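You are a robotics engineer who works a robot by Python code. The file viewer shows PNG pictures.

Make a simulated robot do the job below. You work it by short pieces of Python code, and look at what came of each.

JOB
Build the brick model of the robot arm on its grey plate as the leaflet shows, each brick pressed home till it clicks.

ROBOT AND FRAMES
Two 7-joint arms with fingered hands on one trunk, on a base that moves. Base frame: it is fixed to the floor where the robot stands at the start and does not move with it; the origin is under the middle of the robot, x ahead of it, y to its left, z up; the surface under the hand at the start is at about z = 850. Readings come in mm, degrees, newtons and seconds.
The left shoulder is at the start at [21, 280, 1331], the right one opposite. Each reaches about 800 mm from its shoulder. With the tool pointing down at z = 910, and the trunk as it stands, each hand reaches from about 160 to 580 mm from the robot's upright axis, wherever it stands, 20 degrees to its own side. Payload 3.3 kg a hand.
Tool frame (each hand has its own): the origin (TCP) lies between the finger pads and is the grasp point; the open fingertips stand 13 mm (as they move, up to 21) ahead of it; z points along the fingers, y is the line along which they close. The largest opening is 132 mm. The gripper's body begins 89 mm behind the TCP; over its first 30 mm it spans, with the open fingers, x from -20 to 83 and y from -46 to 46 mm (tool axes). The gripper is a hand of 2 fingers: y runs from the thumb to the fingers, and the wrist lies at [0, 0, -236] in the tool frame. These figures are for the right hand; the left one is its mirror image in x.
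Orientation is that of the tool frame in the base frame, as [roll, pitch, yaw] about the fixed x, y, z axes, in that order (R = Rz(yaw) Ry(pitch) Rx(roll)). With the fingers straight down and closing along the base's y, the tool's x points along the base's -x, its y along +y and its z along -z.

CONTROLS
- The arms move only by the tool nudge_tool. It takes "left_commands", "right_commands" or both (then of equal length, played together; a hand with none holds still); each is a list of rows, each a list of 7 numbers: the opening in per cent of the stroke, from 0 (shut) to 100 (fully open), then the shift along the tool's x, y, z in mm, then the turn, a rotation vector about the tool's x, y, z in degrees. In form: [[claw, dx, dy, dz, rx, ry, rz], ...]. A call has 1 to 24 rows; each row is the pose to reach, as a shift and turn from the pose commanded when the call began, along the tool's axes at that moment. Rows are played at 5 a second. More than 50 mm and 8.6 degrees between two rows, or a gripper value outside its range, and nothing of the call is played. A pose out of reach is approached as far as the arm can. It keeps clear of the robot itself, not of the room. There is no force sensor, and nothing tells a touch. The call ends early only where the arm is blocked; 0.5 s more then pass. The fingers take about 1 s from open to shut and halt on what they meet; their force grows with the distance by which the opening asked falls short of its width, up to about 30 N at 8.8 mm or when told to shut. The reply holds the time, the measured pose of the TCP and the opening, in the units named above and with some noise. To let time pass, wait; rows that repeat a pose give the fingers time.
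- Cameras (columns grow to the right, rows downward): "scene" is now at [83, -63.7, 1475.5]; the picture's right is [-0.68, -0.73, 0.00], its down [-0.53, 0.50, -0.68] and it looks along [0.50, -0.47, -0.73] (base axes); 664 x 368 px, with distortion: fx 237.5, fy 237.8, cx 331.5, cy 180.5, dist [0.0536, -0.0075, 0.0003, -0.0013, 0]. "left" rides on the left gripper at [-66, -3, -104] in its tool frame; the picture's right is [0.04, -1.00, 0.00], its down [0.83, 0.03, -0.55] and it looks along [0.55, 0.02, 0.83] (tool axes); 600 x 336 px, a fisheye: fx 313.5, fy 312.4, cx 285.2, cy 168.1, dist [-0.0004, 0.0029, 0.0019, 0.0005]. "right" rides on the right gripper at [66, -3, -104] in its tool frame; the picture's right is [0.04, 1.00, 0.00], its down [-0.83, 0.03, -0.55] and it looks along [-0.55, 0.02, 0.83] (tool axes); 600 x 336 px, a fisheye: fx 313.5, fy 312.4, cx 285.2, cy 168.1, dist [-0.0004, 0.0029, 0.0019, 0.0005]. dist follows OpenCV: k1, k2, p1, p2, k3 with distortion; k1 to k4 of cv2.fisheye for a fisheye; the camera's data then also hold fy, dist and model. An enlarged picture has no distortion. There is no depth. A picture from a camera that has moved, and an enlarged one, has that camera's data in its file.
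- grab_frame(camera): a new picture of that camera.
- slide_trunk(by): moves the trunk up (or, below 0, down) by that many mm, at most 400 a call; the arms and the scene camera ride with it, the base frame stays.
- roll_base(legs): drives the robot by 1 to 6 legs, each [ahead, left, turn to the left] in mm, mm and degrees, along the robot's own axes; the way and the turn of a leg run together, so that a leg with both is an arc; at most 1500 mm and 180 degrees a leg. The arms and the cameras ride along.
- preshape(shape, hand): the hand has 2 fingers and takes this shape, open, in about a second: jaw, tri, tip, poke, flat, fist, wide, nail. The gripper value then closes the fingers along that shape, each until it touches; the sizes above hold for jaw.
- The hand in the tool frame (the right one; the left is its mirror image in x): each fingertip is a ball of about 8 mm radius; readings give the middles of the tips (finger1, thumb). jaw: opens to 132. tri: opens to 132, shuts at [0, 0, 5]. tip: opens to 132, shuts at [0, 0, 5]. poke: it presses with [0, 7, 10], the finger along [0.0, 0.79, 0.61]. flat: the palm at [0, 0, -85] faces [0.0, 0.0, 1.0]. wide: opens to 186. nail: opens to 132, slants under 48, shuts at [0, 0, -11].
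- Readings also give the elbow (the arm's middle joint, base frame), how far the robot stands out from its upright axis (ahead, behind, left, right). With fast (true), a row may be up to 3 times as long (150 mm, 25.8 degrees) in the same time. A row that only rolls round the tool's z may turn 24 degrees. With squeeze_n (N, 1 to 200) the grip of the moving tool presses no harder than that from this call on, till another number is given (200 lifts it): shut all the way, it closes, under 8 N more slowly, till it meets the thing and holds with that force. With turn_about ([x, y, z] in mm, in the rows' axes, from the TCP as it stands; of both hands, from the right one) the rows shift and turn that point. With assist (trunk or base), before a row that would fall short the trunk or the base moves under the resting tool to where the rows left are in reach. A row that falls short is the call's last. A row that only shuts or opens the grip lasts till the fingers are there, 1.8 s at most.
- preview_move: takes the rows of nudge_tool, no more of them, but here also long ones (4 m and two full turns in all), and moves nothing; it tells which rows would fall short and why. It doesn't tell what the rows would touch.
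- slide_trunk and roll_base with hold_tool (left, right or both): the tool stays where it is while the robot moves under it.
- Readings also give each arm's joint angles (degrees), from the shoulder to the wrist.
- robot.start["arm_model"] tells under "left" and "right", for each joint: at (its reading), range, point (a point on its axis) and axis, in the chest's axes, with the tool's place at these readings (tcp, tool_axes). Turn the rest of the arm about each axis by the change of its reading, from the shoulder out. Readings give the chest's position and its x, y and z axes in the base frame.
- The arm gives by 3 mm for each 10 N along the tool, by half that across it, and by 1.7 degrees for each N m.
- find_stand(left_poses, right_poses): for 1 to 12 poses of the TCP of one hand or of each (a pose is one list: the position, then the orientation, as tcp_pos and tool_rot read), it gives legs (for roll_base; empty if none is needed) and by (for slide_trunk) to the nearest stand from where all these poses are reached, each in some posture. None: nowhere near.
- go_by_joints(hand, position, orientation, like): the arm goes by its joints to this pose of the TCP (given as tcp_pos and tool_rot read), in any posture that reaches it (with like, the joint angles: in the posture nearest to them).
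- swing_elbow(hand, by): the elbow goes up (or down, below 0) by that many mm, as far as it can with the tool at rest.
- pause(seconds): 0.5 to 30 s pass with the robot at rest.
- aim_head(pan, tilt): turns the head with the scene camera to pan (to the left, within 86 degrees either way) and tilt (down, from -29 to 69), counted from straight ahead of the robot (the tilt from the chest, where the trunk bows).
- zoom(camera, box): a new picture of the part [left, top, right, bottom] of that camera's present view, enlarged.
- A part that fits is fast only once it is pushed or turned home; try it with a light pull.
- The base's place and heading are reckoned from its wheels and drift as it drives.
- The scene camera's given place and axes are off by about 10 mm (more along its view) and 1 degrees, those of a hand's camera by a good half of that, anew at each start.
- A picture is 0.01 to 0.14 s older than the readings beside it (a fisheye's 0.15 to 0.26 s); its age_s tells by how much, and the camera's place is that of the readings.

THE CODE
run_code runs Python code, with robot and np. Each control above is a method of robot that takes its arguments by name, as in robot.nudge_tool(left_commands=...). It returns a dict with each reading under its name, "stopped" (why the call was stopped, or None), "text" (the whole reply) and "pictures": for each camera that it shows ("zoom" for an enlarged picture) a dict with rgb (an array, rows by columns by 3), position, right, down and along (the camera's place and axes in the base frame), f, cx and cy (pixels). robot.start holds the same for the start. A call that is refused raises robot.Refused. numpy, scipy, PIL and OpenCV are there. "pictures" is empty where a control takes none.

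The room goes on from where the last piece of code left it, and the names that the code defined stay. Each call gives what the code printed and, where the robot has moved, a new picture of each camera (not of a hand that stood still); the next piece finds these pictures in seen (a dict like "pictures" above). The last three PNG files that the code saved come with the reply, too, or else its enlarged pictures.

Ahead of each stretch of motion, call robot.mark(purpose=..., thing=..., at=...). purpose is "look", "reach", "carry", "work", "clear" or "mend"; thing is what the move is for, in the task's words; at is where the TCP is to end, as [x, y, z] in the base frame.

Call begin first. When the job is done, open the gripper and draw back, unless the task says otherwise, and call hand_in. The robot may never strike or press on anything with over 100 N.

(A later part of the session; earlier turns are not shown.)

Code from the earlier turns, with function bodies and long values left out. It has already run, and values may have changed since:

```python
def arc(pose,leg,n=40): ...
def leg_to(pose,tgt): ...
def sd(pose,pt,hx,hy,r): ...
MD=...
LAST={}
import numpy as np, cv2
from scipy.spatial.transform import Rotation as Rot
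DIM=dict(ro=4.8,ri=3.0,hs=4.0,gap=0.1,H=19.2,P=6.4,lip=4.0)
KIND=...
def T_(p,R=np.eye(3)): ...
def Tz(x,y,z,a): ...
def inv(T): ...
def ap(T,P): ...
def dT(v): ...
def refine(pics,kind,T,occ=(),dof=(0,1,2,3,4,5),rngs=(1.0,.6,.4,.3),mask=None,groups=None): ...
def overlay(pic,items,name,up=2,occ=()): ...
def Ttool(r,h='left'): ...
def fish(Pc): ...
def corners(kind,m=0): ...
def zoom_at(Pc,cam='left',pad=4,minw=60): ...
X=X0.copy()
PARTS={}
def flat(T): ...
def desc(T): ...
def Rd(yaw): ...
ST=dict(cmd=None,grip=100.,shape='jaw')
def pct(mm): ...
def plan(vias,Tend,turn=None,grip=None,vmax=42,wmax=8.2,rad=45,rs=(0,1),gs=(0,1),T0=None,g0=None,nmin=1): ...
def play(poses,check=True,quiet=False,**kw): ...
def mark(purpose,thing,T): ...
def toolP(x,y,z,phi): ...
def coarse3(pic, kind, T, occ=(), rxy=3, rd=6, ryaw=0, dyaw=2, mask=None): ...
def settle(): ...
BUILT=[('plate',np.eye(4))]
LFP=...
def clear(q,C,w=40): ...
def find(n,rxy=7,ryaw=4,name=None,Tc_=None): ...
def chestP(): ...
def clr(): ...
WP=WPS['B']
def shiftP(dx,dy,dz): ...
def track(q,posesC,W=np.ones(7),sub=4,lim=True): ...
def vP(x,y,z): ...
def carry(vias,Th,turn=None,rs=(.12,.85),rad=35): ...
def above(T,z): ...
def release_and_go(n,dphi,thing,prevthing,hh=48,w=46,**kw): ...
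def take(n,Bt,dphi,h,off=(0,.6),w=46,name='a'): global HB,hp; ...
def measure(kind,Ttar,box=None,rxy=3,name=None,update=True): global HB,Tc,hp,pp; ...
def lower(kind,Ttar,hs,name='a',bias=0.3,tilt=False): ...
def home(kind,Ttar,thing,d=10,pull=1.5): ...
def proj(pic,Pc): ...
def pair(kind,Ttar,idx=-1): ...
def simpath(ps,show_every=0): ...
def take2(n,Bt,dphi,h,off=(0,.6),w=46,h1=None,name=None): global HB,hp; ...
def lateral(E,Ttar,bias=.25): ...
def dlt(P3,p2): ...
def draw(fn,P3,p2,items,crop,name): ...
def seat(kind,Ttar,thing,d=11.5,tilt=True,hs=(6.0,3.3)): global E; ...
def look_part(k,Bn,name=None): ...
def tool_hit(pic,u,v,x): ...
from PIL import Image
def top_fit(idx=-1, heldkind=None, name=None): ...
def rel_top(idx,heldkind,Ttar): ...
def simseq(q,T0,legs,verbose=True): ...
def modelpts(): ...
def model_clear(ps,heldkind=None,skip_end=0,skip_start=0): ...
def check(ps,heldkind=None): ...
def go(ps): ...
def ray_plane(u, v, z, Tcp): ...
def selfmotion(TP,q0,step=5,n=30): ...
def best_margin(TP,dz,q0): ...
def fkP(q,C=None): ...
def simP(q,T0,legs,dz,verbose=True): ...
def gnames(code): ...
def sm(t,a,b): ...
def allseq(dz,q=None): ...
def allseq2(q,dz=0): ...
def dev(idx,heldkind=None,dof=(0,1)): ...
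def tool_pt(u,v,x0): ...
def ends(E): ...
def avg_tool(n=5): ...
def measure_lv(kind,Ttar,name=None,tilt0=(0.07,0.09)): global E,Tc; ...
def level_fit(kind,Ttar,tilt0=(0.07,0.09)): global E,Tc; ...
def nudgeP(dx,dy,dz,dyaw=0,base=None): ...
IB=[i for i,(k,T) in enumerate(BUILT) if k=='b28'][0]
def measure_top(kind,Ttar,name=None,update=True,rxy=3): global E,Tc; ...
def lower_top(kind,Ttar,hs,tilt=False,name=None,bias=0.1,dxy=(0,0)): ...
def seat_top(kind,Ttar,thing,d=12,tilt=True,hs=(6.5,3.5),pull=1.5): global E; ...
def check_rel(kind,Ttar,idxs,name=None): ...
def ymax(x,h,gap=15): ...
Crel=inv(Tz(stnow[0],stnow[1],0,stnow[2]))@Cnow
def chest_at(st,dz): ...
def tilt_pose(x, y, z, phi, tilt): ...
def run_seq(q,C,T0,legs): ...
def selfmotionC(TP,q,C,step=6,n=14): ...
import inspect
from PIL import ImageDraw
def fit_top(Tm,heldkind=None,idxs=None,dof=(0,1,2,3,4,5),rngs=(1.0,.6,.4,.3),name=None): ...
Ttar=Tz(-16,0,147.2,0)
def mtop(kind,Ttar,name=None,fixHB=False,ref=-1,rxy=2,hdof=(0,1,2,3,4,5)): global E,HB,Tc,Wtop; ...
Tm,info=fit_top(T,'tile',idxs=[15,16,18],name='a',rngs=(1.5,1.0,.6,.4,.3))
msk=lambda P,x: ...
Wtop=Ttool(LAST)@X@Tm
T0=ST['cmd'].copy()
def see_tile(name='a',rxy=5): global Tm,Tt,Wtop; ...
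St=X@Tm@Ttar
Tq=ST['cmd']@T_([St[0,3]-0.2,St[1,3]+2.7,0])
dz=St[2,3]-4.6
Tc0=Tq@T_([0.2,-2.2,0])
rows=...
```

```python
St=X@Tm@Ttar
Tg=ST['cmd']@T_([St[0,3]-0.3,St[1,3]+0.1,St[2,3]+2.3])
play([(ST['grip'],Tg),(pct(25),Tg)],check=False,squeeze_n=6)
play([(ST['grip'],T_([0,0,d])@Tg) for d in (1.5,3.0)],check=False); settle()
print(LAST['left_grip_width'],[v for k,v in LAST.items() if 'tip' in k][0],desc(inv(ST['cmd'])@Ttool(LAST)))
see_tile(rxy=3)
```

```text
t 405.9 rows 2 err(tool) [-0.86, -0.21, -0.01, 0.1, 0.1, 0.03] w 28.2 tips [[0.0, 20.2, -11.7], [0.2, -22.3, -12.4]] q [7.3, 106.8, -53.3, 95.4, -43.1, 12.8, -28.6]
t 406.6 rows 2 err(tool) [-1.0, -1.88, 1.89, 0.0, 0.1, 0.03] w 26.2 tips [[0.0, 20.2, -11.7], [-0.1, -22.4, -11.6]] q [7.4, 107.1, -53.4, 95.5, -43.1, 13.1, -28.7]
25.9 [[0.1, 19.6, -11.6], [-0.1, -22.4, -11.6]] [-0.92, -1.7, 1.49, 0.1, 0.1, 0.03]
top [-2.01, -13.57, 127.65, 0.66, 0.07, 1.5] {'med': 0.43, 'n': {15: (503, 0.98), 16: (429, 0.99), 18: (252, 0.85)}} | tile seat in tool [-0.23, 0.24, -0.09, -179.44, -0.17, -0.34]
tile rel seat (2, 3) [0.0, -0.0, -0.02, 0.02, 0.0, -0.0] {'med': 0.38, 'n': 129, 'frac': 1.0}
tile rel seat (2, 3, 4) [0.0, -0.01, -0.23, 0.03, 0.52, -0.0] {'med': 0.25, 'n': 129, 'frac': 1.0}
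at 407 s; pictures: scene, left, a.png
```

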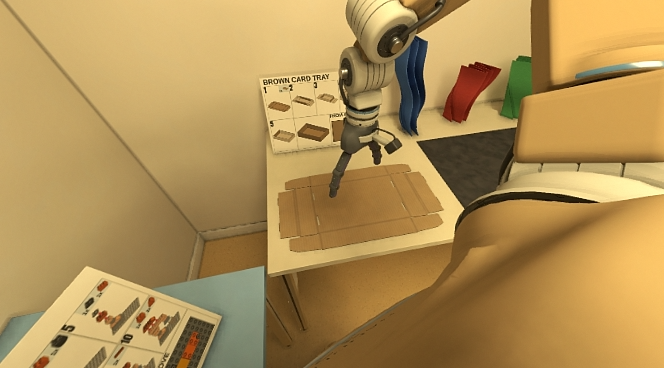

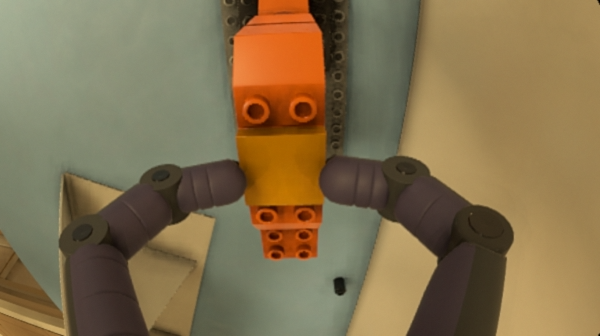

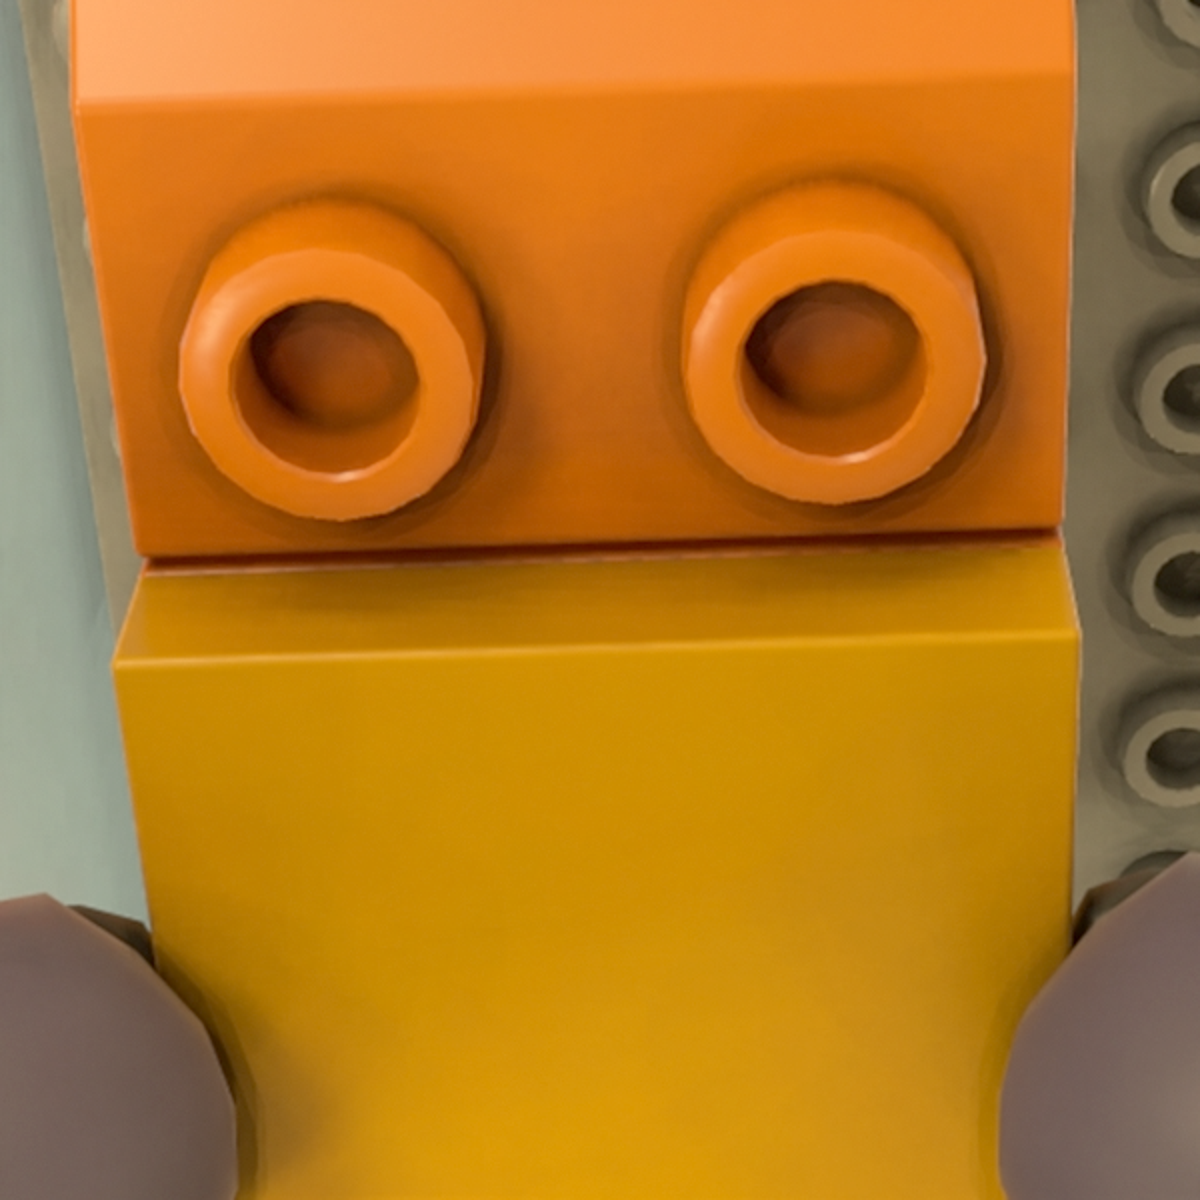

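```python
BUILT.append(('tile',Ttar.copy())); PARTS.pop('tile')
WPL=flat(Wtop@T_([0,0,128])); WPL[2,3]=WP[2,3]; print(desc(inv(WP)@WPL))
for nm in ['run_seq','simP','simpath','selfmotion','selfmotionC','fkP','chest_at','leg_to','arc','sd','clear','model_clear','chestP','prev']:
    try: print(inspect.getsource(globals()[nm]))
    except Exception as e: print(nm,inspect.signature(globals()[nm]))
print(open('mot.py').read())
```

```text
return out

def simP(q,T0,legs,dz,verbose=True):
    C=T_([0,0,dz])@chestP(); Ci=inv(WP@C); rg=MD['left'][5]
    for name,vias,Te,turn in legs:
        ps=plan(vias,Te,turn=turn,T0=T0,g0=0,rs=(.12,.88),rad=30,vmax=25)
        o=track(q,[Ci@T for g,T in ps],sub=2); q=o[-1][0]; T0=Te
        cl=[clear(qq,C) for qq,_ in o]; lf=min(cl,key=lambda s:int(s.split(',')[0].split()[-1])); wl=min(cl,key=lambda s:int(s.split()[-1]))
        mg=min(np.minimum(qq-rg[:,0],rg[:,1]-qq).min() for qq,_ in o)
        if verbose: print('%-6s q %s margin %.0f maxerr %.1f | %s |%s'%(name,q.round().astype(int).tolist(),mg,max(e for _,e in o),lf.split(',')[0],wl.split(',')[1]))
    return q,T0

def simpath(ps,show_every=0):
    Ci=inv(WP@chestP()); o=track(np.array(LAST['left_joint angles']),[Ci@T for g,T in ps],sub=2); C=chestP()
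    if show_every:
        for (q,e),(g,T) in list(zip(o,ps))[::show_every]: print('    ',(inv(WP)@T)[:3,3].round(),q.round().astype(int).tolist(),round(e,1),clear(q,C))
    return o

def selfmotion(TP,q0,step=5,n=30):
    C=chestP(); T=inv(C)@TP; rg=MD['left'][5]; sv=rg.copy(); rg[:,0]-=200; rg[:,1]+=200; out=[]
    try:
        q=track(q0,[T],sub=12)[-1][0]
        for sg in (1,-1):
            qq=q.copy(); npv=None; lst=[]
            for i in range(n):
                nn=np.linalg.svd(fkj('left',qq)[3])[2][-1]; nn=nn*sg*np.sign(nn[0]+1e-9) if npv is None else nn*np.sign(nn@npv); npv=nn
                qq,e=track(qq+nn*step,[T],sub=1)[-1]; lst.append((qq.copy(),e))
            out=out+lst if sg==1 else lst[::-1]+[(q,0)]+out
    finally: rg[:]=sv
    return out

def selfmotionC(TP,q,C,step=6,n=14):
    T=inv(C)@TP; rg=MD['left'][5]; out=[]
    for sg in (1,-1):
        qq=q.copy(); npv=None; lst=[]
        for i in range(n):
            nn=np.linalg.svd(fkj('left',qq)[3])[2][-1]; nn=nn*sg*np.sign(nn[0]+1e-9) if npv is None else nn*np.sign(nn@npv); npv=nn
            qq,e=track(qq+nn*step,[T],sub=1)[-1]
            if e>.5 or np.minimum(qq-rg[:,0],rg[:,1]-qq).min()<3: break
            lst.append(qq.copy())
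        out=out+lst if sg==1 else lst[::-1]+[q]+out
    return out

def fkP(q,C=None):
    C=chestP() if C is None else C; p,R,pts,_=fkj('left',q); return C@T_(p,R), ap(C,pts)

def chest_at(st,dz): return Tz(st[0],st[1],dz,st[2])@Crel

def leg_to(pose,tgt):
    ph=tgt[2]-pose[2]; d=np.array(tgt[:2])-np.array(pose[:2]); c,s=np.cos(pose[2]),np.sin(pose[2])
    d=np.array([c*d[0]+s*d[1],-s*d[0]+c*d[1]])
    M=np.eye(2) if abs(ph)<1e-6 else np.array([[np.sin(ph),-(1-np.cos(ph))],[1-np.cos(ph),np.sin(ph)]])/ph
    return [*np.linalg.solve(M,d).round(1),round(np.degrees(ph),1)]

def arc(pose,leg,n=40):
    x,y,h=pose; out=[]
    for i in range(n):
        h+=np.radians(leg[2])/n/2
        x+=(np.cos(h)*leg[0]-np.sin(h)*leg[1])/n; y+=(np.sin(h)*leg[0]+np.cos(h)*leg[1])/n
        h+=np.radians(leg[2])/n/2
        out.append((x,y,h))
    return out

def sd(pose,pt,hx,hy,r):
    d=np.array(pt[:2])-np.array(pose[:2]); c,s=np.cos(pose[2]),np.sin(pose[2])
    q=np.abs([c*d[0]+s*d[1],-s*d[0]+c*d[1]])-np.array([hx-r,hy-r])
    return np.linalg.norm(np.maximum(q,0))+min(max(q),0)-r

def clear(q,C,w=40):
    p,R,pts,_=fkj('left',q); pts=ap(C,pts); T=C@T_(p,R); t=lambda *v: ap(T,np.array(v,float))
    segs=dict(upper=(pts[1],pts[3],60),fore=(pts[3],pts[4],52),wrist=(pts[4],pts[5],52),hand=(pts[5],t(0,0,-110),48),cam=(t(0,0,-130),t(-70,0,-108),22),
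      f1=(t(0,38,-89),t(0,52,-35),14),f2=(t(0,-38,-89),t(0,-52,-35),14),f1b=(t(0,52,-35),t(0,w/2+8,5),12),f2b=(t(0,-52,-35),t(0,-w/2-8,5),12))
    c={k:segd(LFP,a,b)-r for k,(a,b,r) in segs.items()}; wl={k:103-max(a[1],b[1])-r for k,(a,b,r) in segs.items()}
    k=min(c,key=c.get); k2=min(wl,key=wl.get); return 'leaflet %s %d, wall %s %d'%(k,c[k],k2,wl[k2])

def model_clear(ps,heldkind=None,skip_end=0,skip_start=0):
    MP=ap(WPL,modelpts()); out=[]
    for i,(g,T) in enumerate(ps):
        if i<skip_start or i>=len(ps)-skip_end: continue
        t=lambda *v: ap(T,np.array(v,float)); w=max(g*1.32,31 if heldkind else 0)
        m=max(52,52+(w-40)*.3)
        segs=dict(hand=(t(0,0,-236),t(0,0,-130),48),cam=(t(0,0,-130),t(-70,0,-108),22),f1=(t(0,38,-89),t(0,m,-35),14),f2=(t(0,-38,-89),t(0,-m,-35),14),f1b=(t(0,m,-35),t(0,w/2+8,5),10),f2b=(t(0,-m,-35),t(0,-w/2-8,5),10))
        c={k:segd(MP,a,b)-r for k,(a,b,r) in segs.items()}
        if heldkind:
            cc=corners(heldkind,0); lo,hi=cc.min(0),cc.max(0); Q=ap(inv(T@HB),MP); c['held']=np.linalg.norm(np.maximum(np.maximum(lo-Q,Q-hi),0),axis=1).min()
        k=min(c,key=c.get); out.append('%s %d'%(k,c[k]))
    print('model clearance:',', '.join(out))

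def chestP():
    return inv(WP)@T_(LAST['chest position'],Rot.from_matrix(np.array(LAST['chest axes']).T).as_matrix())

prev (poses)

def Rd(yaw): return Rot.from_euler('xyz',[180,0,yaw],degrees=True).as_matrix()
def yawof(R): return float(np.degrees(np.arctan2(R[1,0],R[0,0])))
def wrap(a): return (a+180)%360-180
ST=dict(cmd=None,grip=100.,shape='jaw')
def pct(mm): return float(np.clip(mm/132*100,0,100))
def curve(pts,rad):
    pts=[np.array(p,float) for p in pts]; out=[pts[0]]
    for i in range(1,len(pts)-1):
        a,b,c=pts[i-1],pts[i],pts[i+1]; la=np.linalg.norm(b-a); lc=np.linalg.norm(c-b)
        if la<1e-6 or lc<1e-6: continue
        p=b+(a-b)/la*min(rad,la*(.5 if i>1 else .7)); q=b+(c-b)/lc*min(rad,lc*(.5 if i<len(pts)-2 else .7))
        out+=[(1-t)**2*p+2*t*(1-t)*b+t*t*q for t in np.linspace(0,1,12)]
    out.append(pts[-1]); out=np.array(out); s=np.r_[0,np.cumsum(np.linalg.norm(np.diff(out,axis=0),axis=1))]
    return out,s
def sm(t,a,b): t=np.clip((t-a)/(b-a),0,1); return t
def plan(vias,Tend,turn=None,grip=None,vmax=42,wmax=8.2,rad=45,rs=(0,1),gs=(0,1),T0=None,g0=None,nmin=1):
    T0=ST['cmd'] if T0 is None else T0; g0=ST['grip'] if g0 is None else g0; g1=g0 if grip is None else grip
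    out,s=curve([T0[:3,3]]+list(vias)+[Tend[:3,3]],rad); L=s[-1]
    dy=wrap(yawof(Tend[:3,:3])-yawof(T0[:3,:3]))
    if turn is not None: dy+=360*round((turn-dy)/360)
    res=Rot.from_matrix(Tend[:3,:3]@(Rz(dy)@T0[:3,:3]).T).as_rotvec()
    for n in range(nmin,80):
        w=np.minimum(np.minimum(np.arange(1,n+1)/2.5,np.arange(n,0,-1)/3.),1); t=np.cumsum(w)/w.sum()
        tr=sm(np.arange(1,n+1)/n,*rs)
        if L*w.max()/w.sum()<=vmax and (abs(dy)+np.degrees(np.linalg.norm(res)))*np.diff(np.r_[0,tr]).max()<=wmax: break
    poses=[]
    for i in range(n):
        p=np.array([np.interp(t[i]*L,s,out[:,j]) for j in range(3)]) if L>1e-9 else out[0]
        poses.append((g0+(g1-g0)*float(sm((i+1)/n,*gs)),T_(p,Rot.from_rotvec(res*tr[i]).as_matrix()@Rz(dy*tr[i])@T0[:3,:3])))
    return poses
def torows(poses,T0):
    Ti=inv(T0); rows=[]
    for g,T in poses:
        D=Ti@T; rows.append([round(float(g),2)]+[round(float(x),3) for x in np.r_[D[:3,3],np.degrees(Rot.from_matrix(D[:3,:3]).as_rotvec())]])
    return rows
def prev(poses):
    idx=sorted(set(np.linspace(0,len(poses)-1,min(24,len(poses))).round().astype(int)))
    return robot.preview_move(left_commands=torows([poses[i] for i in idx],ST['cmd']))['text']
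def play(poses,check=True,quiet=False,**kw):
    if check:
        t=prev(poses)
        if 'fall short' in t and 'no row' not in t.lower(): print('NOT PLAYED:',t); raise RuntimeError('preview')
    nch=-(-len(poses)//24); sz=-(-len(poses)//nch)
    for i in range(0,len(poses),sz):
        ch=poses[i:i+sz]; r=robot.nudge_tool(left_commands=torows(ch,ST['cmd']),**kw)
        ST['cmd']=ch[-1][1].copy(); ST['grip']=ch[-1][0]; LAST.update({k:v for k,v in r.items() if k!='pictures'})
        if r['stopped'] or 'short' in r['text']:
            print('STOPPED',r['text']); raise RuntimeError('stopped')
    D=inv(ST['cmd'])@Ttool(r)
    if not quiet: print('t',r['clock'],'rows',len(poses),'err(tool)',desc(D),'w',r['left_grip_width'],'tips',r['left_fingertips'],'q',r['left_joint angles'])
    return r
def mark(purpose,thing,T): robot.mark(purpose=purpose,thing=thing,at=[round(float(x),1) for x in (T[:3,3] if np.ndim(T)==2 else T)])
at 407 s; pictures: none, as the robot has not moved
```

```python
print(MD['left'][5].tolist())
T,pic=find('one',rxy=10,ryaw=0,name='a')
print(DIM, KIND['one'])
C=chestP(); st=C@inv(Crel); print('stand',desc(st)); print(LAST['robot x, y, heading'] if 'robot x, y, heading' in LAST else [ (k,v) for k,v in LAST.items() if 'heading' in k])
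print('LFP bbox',LFP.min(0).round(),LFP.max(0).round())
print(LFP[np.argsort(-LFP[:,1])[:3]].round(), LFP[np.argsort(LFP[:,0])[:3]].round(), LFP[np.argsort(-LFP[:,2])[:3]].round())
r=robot.grab_frame(camera='left'); Image.fromarray(r['pictures']['left']['rgb']).resize((1200,672)).save('b.png')
```

```text
[[-66.0, 170.0], [-23.0, 147.0], [-147.0, 147.0], [2.0, 144.0], [-84.0, 84.0], [-115.0, 115.0], [-172.0, 172.0]]
one [270.63, 53.06, -3.94, 0.0, 0.0, -30.21] moved [ 1.3  0.3 -3.9] {'med': 0.24, 'n': 213, 'frac': 1.0}
{'ro': 4.65, 'ri': 3.0, 'hs': 4.25, 'gap': 0.25, 'H': 19.2, 'P': 6.4, 'lip': 6.7} (1, 1, 'H', 'round')
stand [170.52, -647.72, 2.0, 0.01, 0.04, 31.16]
[-2.3, -438.9, -81.8]
LFP bbox [  86. -418.    0.] [ 535. -140.  274.]
[[ 131. -140.  274.]
 [ 140. -143.  274.]
 [ 130. -144.  265.]] [[  86. -275.    0.]
 [  87. -271.    9.]
 [  89. -266.   18.]] [[ 131. -140.  274.]
 [ 140. -143.  274.]
 [ 150. -146.  274.]]
at 407 s; pictures: a.png, b.png
```

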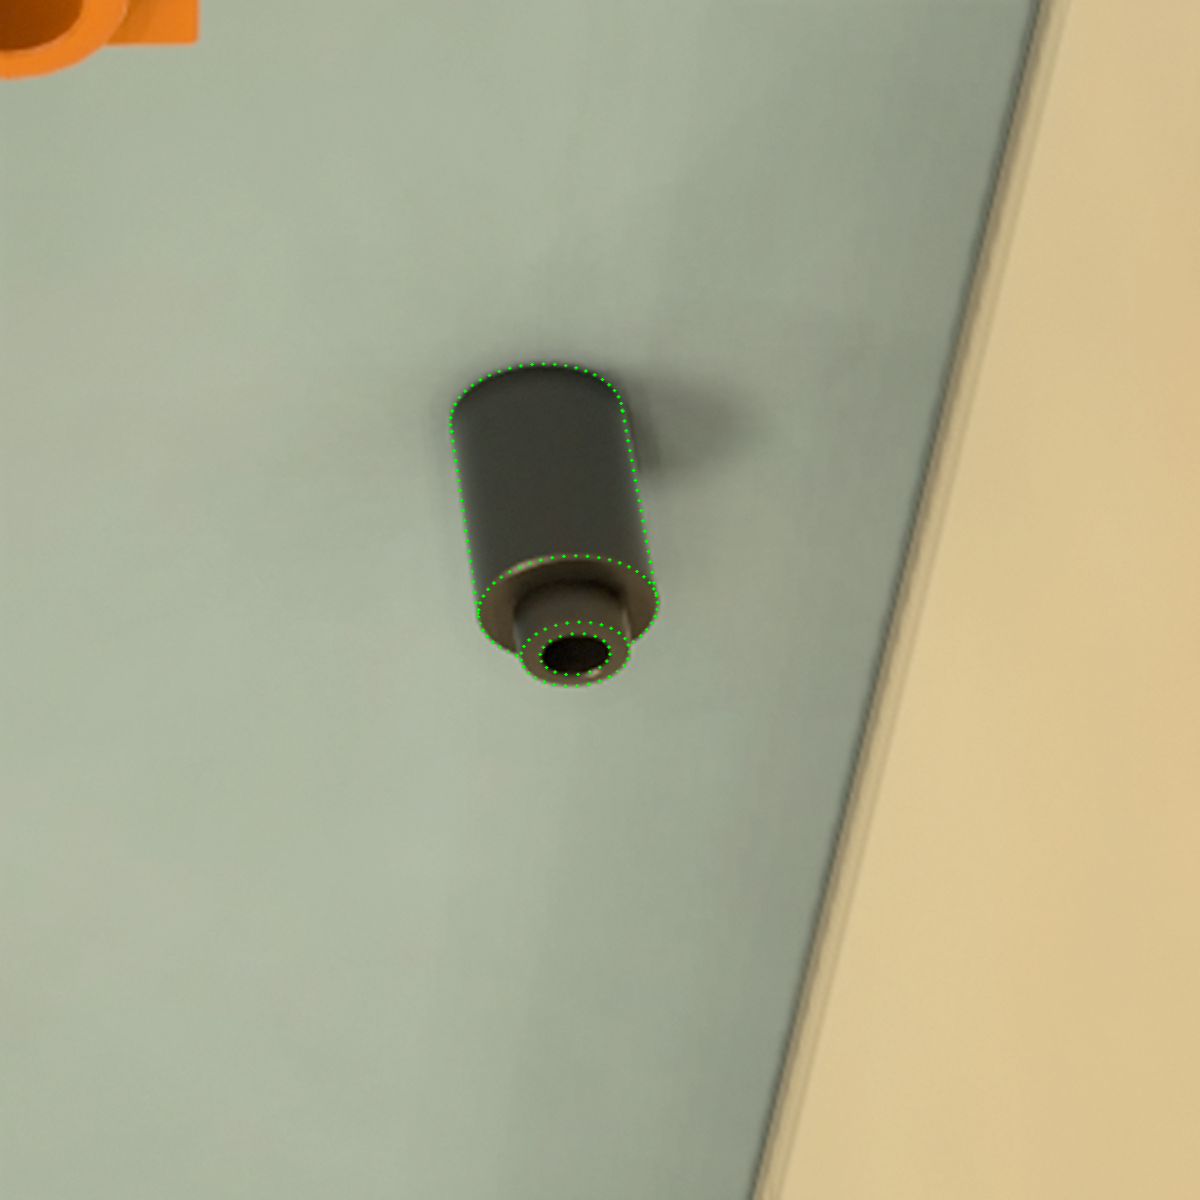

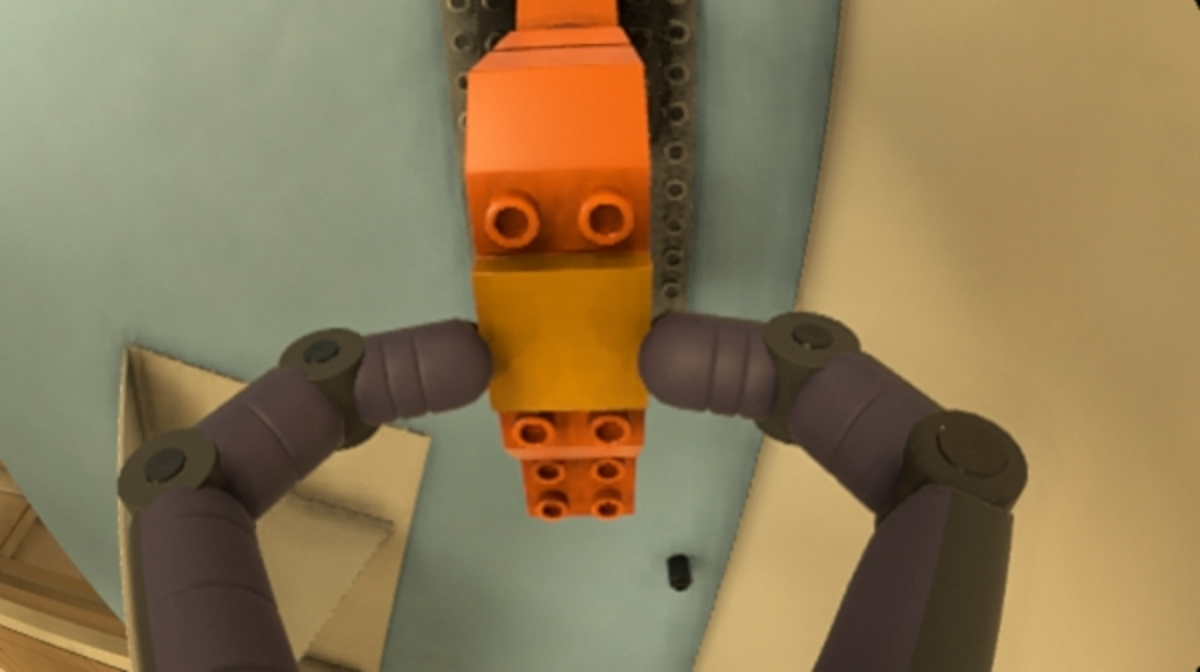

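```python
PARTS['one']=('one',Tz(268,52.8,0,0))
def tiltT(p,phi,tilt):  # lean the wrist toward the tool's -x (camera side)
    return WP@T_(p,Rd(phi)@Rot.from_euler('y',tilt,degrees=True).as_matrix())
print(np.allclose(tiltT([1,2,3],90,10),tilt_pose(1,2,3,90,10)), ap(inv(WP)@tiltT([0,0,0],90,10),np.array([0,0,-236.])).round())
seatP=ap(inv(WP)@WPL,np.array([56,-8,128.])); print(seatP)
def seq(q,C,T0,phip,tilt=9,verbose=False,phi0=90):
    Ci=inv(WP@C); rg=MD['left'][5]; out=[]
    legs=[('hover',[vP(150,20,185),vP(262,40,110)],tiltT([268,50,48],phi0,tilt),phi0),('grasp',[],tiltT([268,52,17],phi0,tilt),0),
          ('carry',[vP(266,45,70),vP(130,5,185),vP(*seatP[:2],185)],tiltT(seatP+[0,0,17],phip,tilt),phip-phi0)]
    for name,vias,Te,turn in legs:
        ps=plan(vias,Te,T0=T0,g0=0,rs=(.05,.8),rad=30,vmax=45)
        o=track(q,[Ci@T for g,T in ps],sub=2); q=o[-1][0]; T0=Te
        cl=[clear(qq,C,34) for qq,_ in o]; lf=min(cl,key=lambda s:int(s.split(',')[0].split()[-1])); wl=min(cl,key=lambda s:int(s.split()[-1]))
        mg=min(np.minimum(qq-rg[:,0],rg[:,1]-qq).min() for qq,_ in o)
        out.append((mg,max(e for _,e in o),int(lf.split(',')[0].split()[-1]),int(wl.split()[-1])))
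        if verbose: print('   %-6s q %s margin %.0f err %.1f | %s |%s'%(name,q.round().astype(int).tolist(),mg,out[-1][1],lf.split(',')[0],wl.split(',')[1]))
    o=np.array(out); return o[:,0].min(),o[:,1].max(),o[:,2].min(),o[:,3].min()
q0=np.array(LAST['left_joint angles']); C0=chestP()
Tup=toolP(-16,-14,200,1.5)
qup=track(q0,[inv(WP@C0)@Tup],sub=10)[-1][0]; print(qup.round())
for stn in [(170.5,-647.7,31.2),(170,-640,22),(150,-630,12),(230,-647,15),(170,-635,15)]:
    Cs=[chest_at(np.array([170.5,-647.7,31.2])*(1-t)+np.array(stn)*t,2.0) for t in np.linspace(0,1,8)]
    q=track(qup,[inv(WP@Cc)@Tup for Cc in Cs],sub=2)[-1][0]; C=Cs[-1]
    print(stn,'hold_tool q',q.round().astype(int).tolist())
    for phip in (135,0): print('  phip',phip,np.round(seq(q,C,Tup,phip),1))
```

```text
True [ -0. -41. 232.]
[ 54.1834006  -20.09854221 128.        ]
[  9. 114. -50. 100. -48.  17. -26.]
(170.5, -647.7, 31.2) hold_tool q [9, 114, -50, 100, -48, 17, -26]
  phip 135 [  0.4 123.   41.   38. ]
  phip 0 [  0.4 123.   73.   31. ]
(170, -640, 22) hold_tool q [22, 125, -80, 106, -32, 18, -25]
  phip 135 [ 0.4  0.  41.  20. ]
  phip 0 [ 0.4  0.  59.  20. ]
(150, -630, 12) hold_tool q [30, 133, -102, 110, -22, 17, -26]
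  phip 135 [15.1  0.  41.  20. ]
  phip 0 [15.1  0.  73.  20. ]
(230, -647, 15) hold_tool q [32, 130, -110, 98, -18, 25, -35]
  phip 135 [17.1  0.  41.  20. ]
  phip 0 [17.1  0.  73.  20. ]
(170, -635, 15) hold_tool q [29, 131, -98, 108, -23, 18, -28]
  phip 135 [16.8  0.  41.  20. ]
  phip 0 [16.8  0.  73.  20. ]
at 407 s; pictures: none, as the robot has not moved
```

```python
stn=(170,-642,14); pose=(170.5,-647.7,np.radians(31.2)); leg=leg_to(pose,(stn[0],stn[1],np.radians(stn[2]))); A=arc(pose,leg); print(leg,np.round(A[-1],2))
print('column to table edge',min(sd(a,(x,-507),97,92,30) for a in A for x in np.arange(-100,500,5)), 'now',min(sd(pose,(x,-507),97,92,30) for x in np.arange(-100,500,5)))
Cs=[chest_at((a[0],a[1],np.degrees(a[2])),2.0) for a in A[::4]+[A[-1]]]; C=Cs[-1]
for name,Tup in [('hold',toolP(-16,-14,200,1.5))]:
    qup=track(q0,[inv(WP@C0)@Tup],sub=10)[-1][0]
    o=track(qup,[inv(WP@Cc)@Tup for Cc in Cs],sub=2); q=o[-1][0]; print(name,[clear(qq,Cc,132) for (qq,_),Cc in zip(o,Cs)][::3])
    for phip in (135,): print(np.round(seq(q,C,Tup,phip,verbose=True),1))
for Tup in [toolP(-16,-45,205,20),toolP(-16,-50,230,45)]:
    qup=track(q0,[inv(WP@C0)@Tup],sub=10)[-1][0]
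    Te=WP@fkP(qup,C)[0]; print('ride',qup.round(),desc(inv(WP)@Te),[clear(qup,Cc,132) for Cc in Cs][::3])
    print(np.round(seq(qup,C,Te,135,verbose=True),1))
```

```text
[np.float64(1.7), np.float64(5.5), np.float64(-17.2)] [ 1.6996e+02 -6.4199e+02  2.4000e-01]
column to table edge 23.027689691360195 now 22.964123563797223
hold ['leaflet f1b 147, wall f2b 31', 'leaflet f1b 147, wall f2b 31', 'leaflet f1b 147, wall f2b 31', 'leaflet f1b 147, wall f2b 31']
   hover  q [31, 75, -56, 69, -59, -12, 64] margin 17 err 0.0 | leaflet cam 73 | wall hand 22
   grasp  q [30, 70, -58, 62, -55, -12, 60] margin 29 err 0.0 | leaflet fore 97 | wall hand 20
   carry  q [30, 117, -88, 114, -36, -5, 120] margin 20 err 0.0 | leaflet cam 41 | wall hand 22
[17.1  0.  41.  20. ]
ride [ 15. 118. -55. 109. -46.  14.  -4.] [169.36, -11.07, 204.99, 180.0, -0.04, 2.84] ['leaflet f1b 110, wall f2b 64', 'leaflet f1b 80, wall f2b 47', 'leaflet f1b 66, wall f2b 35', 'leaflet f1 73, wall f2b 28']
   hover  q [23, 73, -43, 68, -62, -16, 61] margin 16 err 0.0 | leaflet f1 82 | wall f2 21
   grasp  q [23, 68, -44, 60, -58, -16, 56] margin 26 err 0.0 | leaflet upper 88 | wall hand 20
   carry  q [18, 118, -84, 115, -28, -4, 122] margin 18 err 0.0 | leaflet cam 41 | wall hand 22
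[16.4  0.  41.  20. ]
ride [ 20. 120. -55. 112. -51.  16.  21.] [167.87, -15.84, 229.99, 179.98, -0.04, 27.84] ['leaflet f1b 91, wall f2b 86', 'leaflet f1b 64, wall f2b 66', 'leaflet f1b 59, wall f2b 52', 'leaflet f1b 74, wall f2b 42']
   hover  q [24, 73, -46, 68, -61, -15, 62] margin 17 err 0.0 | leaflet cam 80 | wall hand 22
   grasp  q [25, 69, -48, 61, -57, -15, 57] margin 27 err 0.0 | leaflet upper 91 | wall hand 20
   carry  q [21, 118, -85, 115, -30, -4, 122] margin 19 err 0.0 | leaflet cam 41 | wall hand 22
[17.4  0.  41.  20. ]
at 407 s; pictures: none, as the robot has not moved
```

```python
T1=shiftP(0,0,-0.5); Tup=toolP(-16,-52,205,20)
mark('clear','yellow tile',Tup)
ps=[(pct(44),T1)]+plan([above(T1,182)],Tup,T0=T1,g0=pct(44),rs=(.3,1),rad=18,vmax=26)
for g,T in ps: print(round(g),np.round((inv(WP)@T)[:3,3]).tolist(),end=' ')
print(); play(ps,squeeze_n=200)
mark('reach','black round 1x1 brick',tiltT([268,52,17],90,9))
def baseT(L): 
    v=[v for k,v in L.items() if 'heading' in k][0]; return Tz(v[0],v[1],0,v[2])
B0=baseT(LAST); Tr0=Ttool(LAST)
r=robot.roll_base(legs=[[float(x) for x in leg]]); print(r['stopped']); LAST.update({k:v for k,v in r.items() if k!='pictures'})
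B1=baseT(LAST); Tride=B1@inv(B0)@ST['cmd']; print('ride vs reading',desc(inv(Tride)@Ttool(LAST)),'in P',desc(inv(WP)@Ttool(LAST)),'stand',desc(chestP()@inv(Crel))); clr()
```

```text
33 [-17.0, -16.0, 148.0] 33 [-17.0, -16.0, 157.0] 33 [-17.0, -17.0, 175.0] 33 [-16.0, -32.0, 193.0] 33 [-16.0, -45.0, 201.0] 33 [-16.0, -52.0, 205.0] 
t 409.5 rows 6 err(tool) [-1.11, 0.81, 1.42, -0.2, 0.1, 0.33] w 41.9 tips [[0.0, 30.5, -11.4], [0.5, -31.4, -10.9]] q [17.1, 118.7, -58.4, 110.6, -44.9, 13.6, -4.4]
None
ride vs reading [-0.81, -0.39, 0.32, -0.3, 0.1, 0.23] in P [168.73, -18.15, 204.68, 179.7, -0.1, 2.27] stand [168.97, -644.81, 1.7, 0.02, 0.02, 13.75]
leaflet f1 69, wall f2 54 elbow [  38. -110.  639.]
at 411 s; pictures: scene, right, left
```

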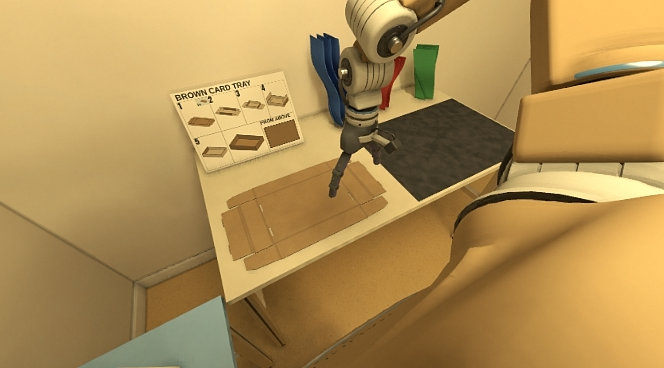

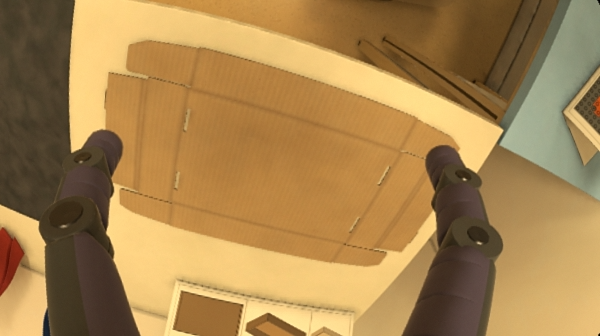

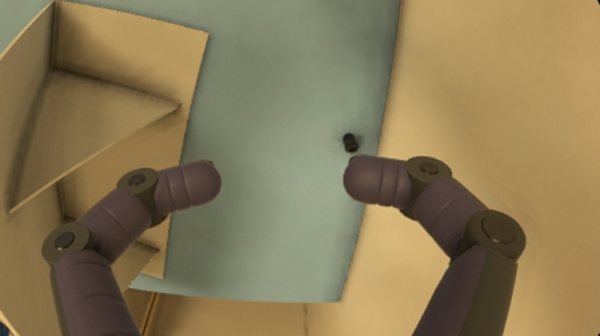

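```python
ST['cmd']=Tride
T,pic=find('one',rxy=10,ryaw=0,name=None)
Tcam=inv(WP)@Ttool(LAST)@X
from scipy.optimize import least_squares
def px2P(u,v,z=0):
    f=lambda p: fish(ap(inv(Tcam),np.array([[p[0],p[1],z]])))[0]-[u,v]
    return least_squares(f,[250,0]).x.round(1)
for nm,(u,v) in dict(wall1=(400,20),wall2=(389,110),wall3=(357,240),wall4=(341,300),base1=(209,33),base2=(164,280),prop=(180,106),foot=(56,1)).items(): print(nm,px2P(u,v))
r=robot.grab_frame(camera='left'); im_=Image.fromarray(r['pictures']['left']['rgb']).resize((1200,672)); d=ImageDraw.Draw(im_)
for p in fish(ap(inv(Tcam),np.array([[x,103,0] for x in range(120,520,10)],float)))*2+.5: d.ellipse([p[0]-2,p[1]-2,p[0]+2,p[1]+2],fill='red')
Q=ap(inv(Tcam),LFP[::7]); Q=Q[Q[:,2]>20]
for p in fish(Q)*2+.5: d.ellipse([p[0]-1,p[1]-1,p[0]+1,p[1]+1],fill='blue')
im_.save('a.png')
```

```text
one [269.38, 51.83, -3.38, 0.0, 0.0, 0.01] moved [ 1.4 -1.  -3.4] {'med': 0.5, 'n': 217, 'frac': 0.96}
wall1 [131.4  91.8]
wall2 [230.1  92.1]
wall3 [431.6  82.7]
wall4 [594.2  79.9]
base1 [148.5 -95.2]
base2 [ 549.9 -236.9]
prop [ 226.5 -135.7]
foot [  85.7 -275.2]
at 411 s; pictures: a.png
```

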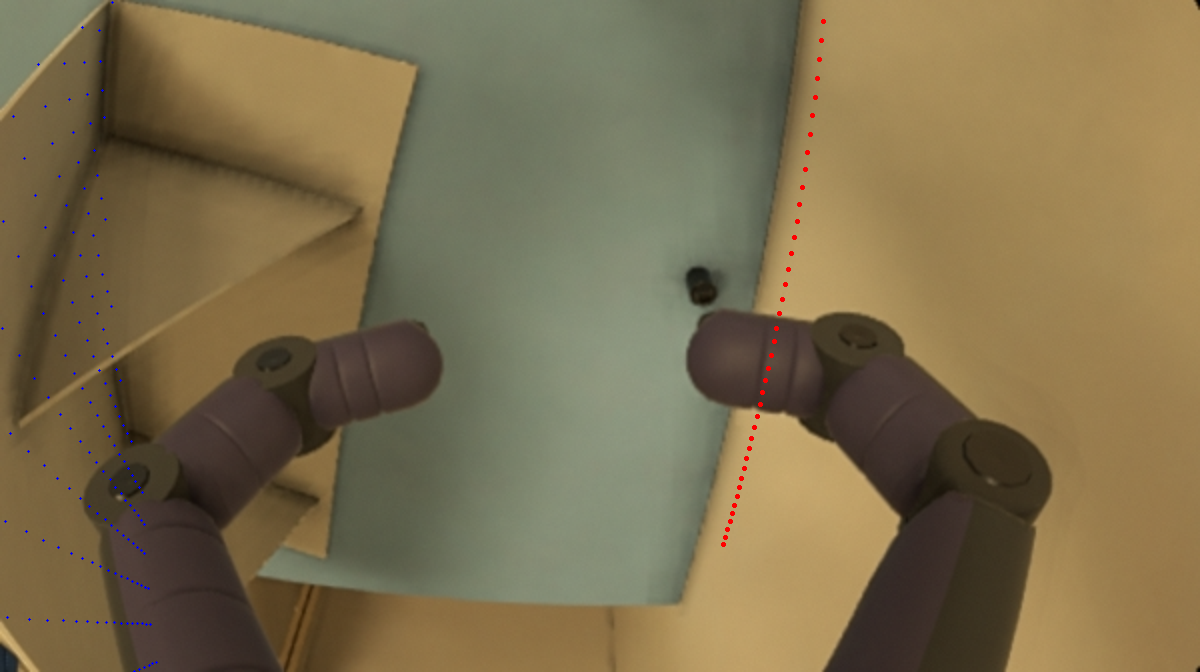

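```python
r=robot.preshape(shape='jaw',hand='left'); LAST.update({k:v for k,v in r.items() if k!='pictures'}); ST['grip']=100
TILT=11
Th=tiltT([268,49,46],90,TILT)
ps=plan([vP(225,0,165),vP(264,34,95)],Th,grip=pct(34),gs=(0,.4),rs=(0,.9),rad=35)
check(ps)
o=simpath(ps); C=chestP()
for (g,T),(q,e) in zip(ps,o): print(round(g*1.32),np.round((inv(WP)@T)[:3,3]).tolist(),q.round().astype(int).tolist(),clear(q,C,g*1.32))
```

```text
rows 14 end q [17, 72, -36, 70, -62, -20, 61] maxerr 0.0 | leaflet cam 74 |  wall hand 26 | every row is in reach
model clearance: f2b 118, f2b 117, f2b 121, f2b 127, f2 136, f2 136, f2 136, f2 136, f2 138, f2 140, f2 142, f2 143, f2 144, f2 145
115 [175.0, -17.0, 201.0] [17, 117, -55, 111, -48, 11, 4] leaflet f1 76, wall f2b 43
97 [186.0, -13.0, 193.0] [16, 114, -53, 109, -50, 9, 11] leaflet cam 85, wall f2b 49
80 [199.0, -9.0, 184.0] [15, 110, -49, 107, -53, 7, 18] leaflet cam 78, wall f2 51
62 [211.0, -4.0, 174.0] [14, 106, -46, 105, -56, 4, 25] leaflet cam 74, wall f2 50
44 [223.0, 1.0, 162.0] [13, 102, -43, 102, -59, 1, 31] leaflet cam 76, wall f2 48
34 [233.0, 7.0, 150.0] [13, 97, -40, 98, -62, -2, 36] leaflet cam 80, wall f2 47
34 [241.0, 14.0, 136.0] [13, 93, -38, 94, -64, -5, 40] leaflet cam 88, wall f2 46
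34 [249.0, 21.0, 123.0] [14, 89, -37, 90, -66, -8, 45] leaflet cam 98, wall f2 45
34 [255.0, 27.0, 109.0] [15, 85, -36, 86, -67, -11, 48] leaflet cam 110, wall hand 43
34 [261.0, 33.0, 94.0] [16, 81, -36, 82, -67, -14, 52] leaflet cam 123, wall hand 38
34 [264.0, 39.0, 78.0] [17, 78, -36, 78, -66, -17, 56] leaflet wrist 126, wall hand 34
34 [267.0, 44.0, 62.0] [17, 75, -36, 74, -64, -18, 60] leaflet fore 115, wall hand 30
34 [268.0, 47.0, 51.0] [17, 73, -36, 72, -62, -19, 62] leaflet fore 107, wall hand 28
34 [268.0, 49.0, 46.0] [17, 72, -36, 70, -62, -20, 61] leaflet fore 103, wall hand 26
at 412 s; pictures: scene, left
```

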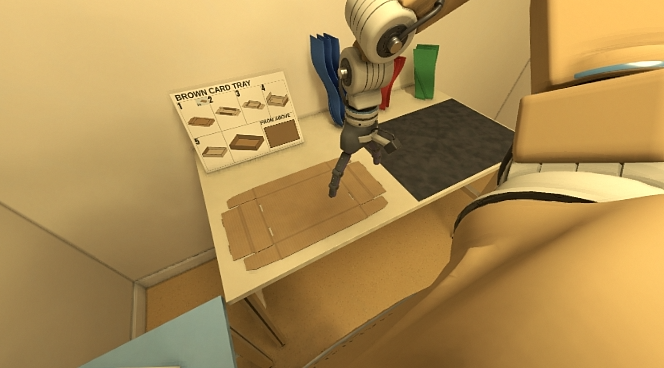

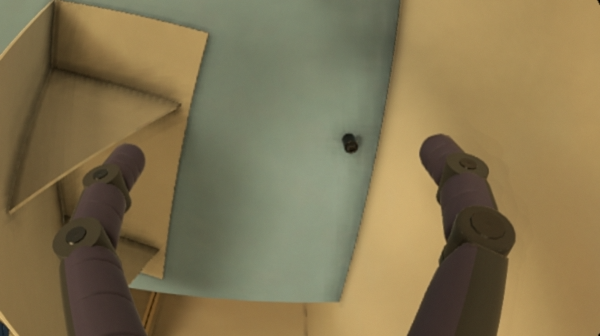

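```python
go(ps)
T,pic=find('one',rxy=6,ryaw=0,name='a'); Bt=X@T; print(desc(Bt))
```

```text
t 415.0 rows 14 err(tool) [0.53, -0.04, 0.73, -0.1, -0.2, 0.52] w 33.3 tips [[-0.4, 25.1, 4.6], [0.3, -24.8, 6.3]] q [16.8, 74.1, -38.8, 71.5, -59.8, -17.4, 61.7]
leaflet fore 108, wall hand 25 elbow [102. -88. 435.]
one [268.74, 52.79, -1.09, -0.0, 0.0, 0.03] moved [ 0.7 -0.  -1.1] {'med': 0.72, 'n': 215, 'frac': 0.99}
[-5.69, 0.88, 46.32, 169.2, -0.13, 89.34]
at 416 s; pictures: scene, left, a.png
```

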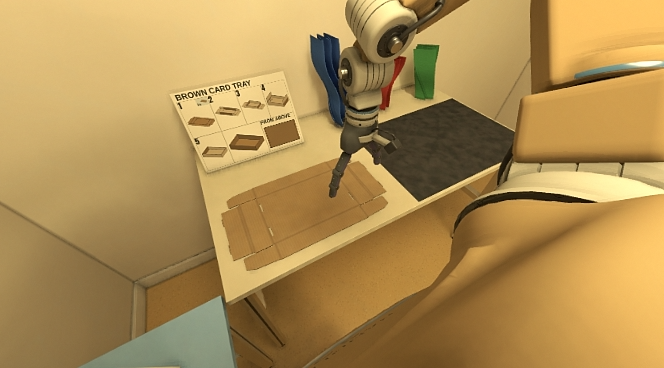

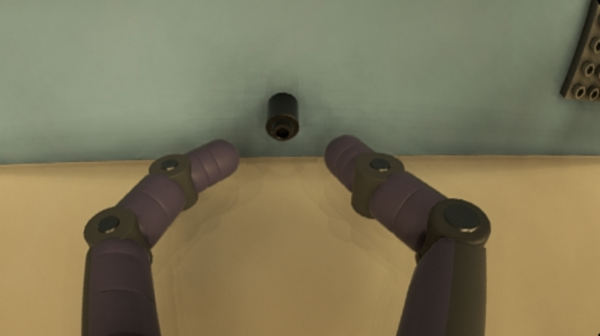

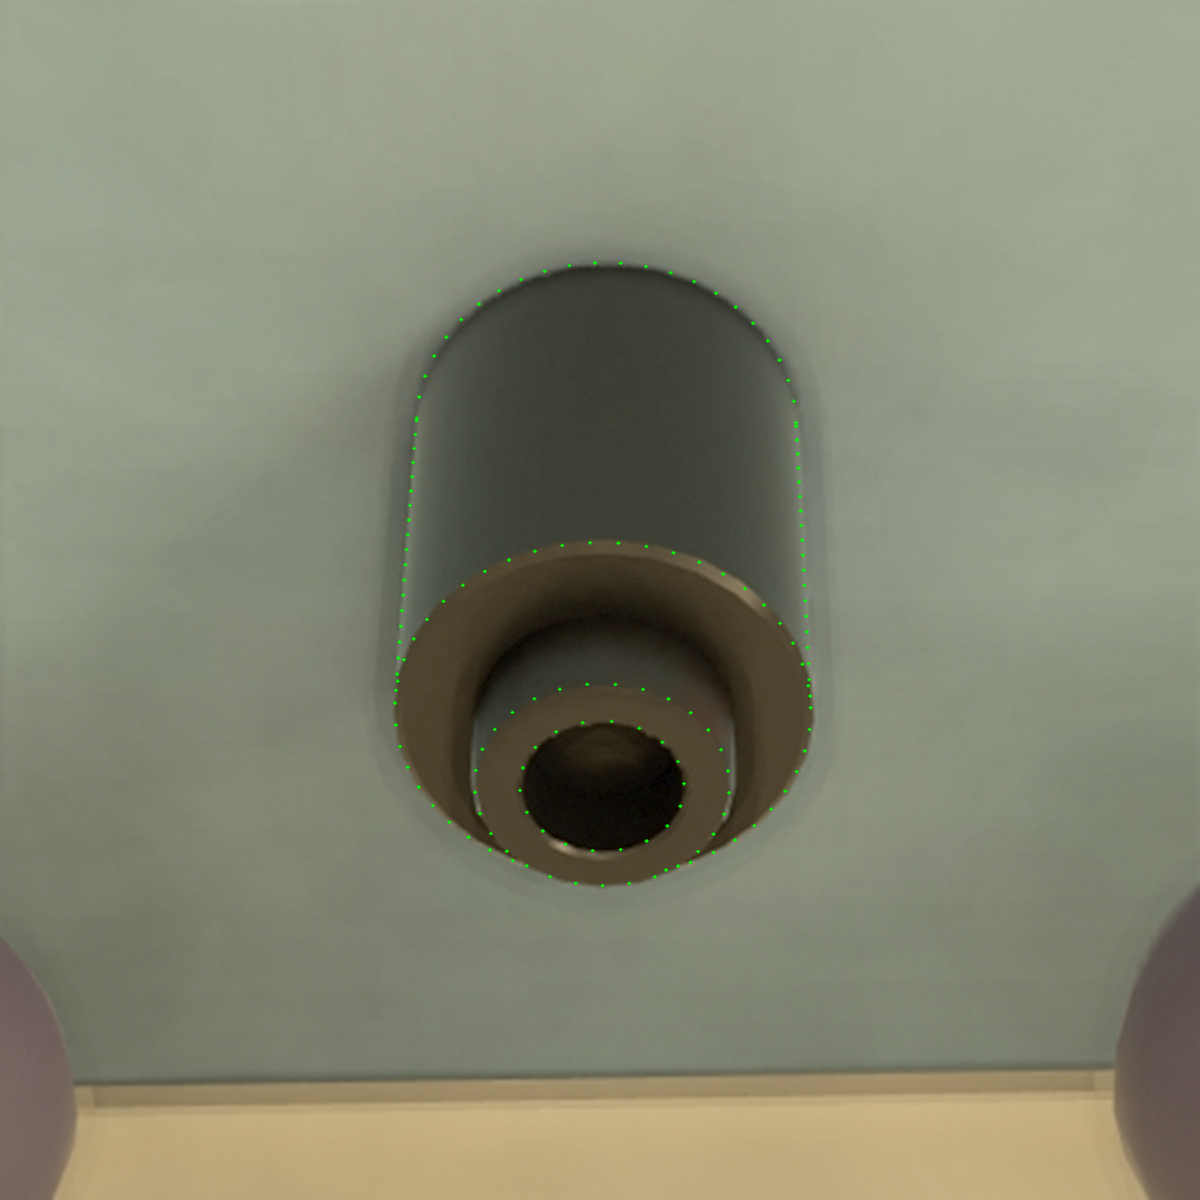

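```python
def one_pose(Bt,hg,G=(0.1,0.3,5.0)):
    Bw=ST['cmd']@Bt; R=ST['cmd'][:3,:3]; return T_(Bw[:3,3]+[0,0,hg]-R@np.array(G),R)
Tg=one_pose(Bt,13.3); Tprev=ST['cmd'].copy()
play(plan([np.r_[Tg[:2,3],Tprev[2,3]-8]],Tg,grip=pct(27),vmax=14,rad=6)); settle()
Bn=inv(Tg)@Tprev@Bt
T=inv(X)@Bn; pic=zoom_at(ap(T,corners('one',14))); T=coarse3(pic,'one',T,rxy=3,rd=4.5); T,info=refine(pic,'one',T,dof=(0,1,2)); Bt=X@T
print('axis point at 12.3 in tool',ap(Bt,np.array([0,0,12.3])).round(2),info,LAST['left_fingertips'],LAST['left_grip_width'])
im_=Image.fromarray(overlay(pic,[('one',T)],None,2)); d=ImageDraw.Draw(im_)
for tp in LAST['left_fingertips']:
    c=ap(inv(X),np.array([0,tp[1],tp[2]])); n=c/np.linalg.norm(c); a=np.cross(n,[0,1,0]); a/=np.linalg.norm(a); b=np.cross(n,a)
    for p in (proj(pic,np.array([c+8*(a*np.cos(t)+b*np.sin(t)) for t in np.linspace(0,6.28,50)]))+.5)*2: d.ellipse([p[0]-2,p[1]-2,p[0]+2,p[1]+2],fill='red')
im_.save('a.png')
```

```text
t 417.4 rows 3 err(tool) [-0.93, 2.35, 1.61, -0.1, -0.2, 0.52] w 26.6 tips [[0.2, 20.9, 5.0], [0.2, -22.2, 5.1]] q [18.0, 69.2, -40.4, 64.2, -56.4, -18.0, 56.5]
axis point at 12.3 in tool [ 0.92 -1.47  5.86] {'med': 0.7, 'n': 210, 'frac': 0.99} [[0.2, 20.9, 5.0], [0.2, -22.2, 5.1]] 26.6
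at 418 s; pictures: scene, left, a.png
```

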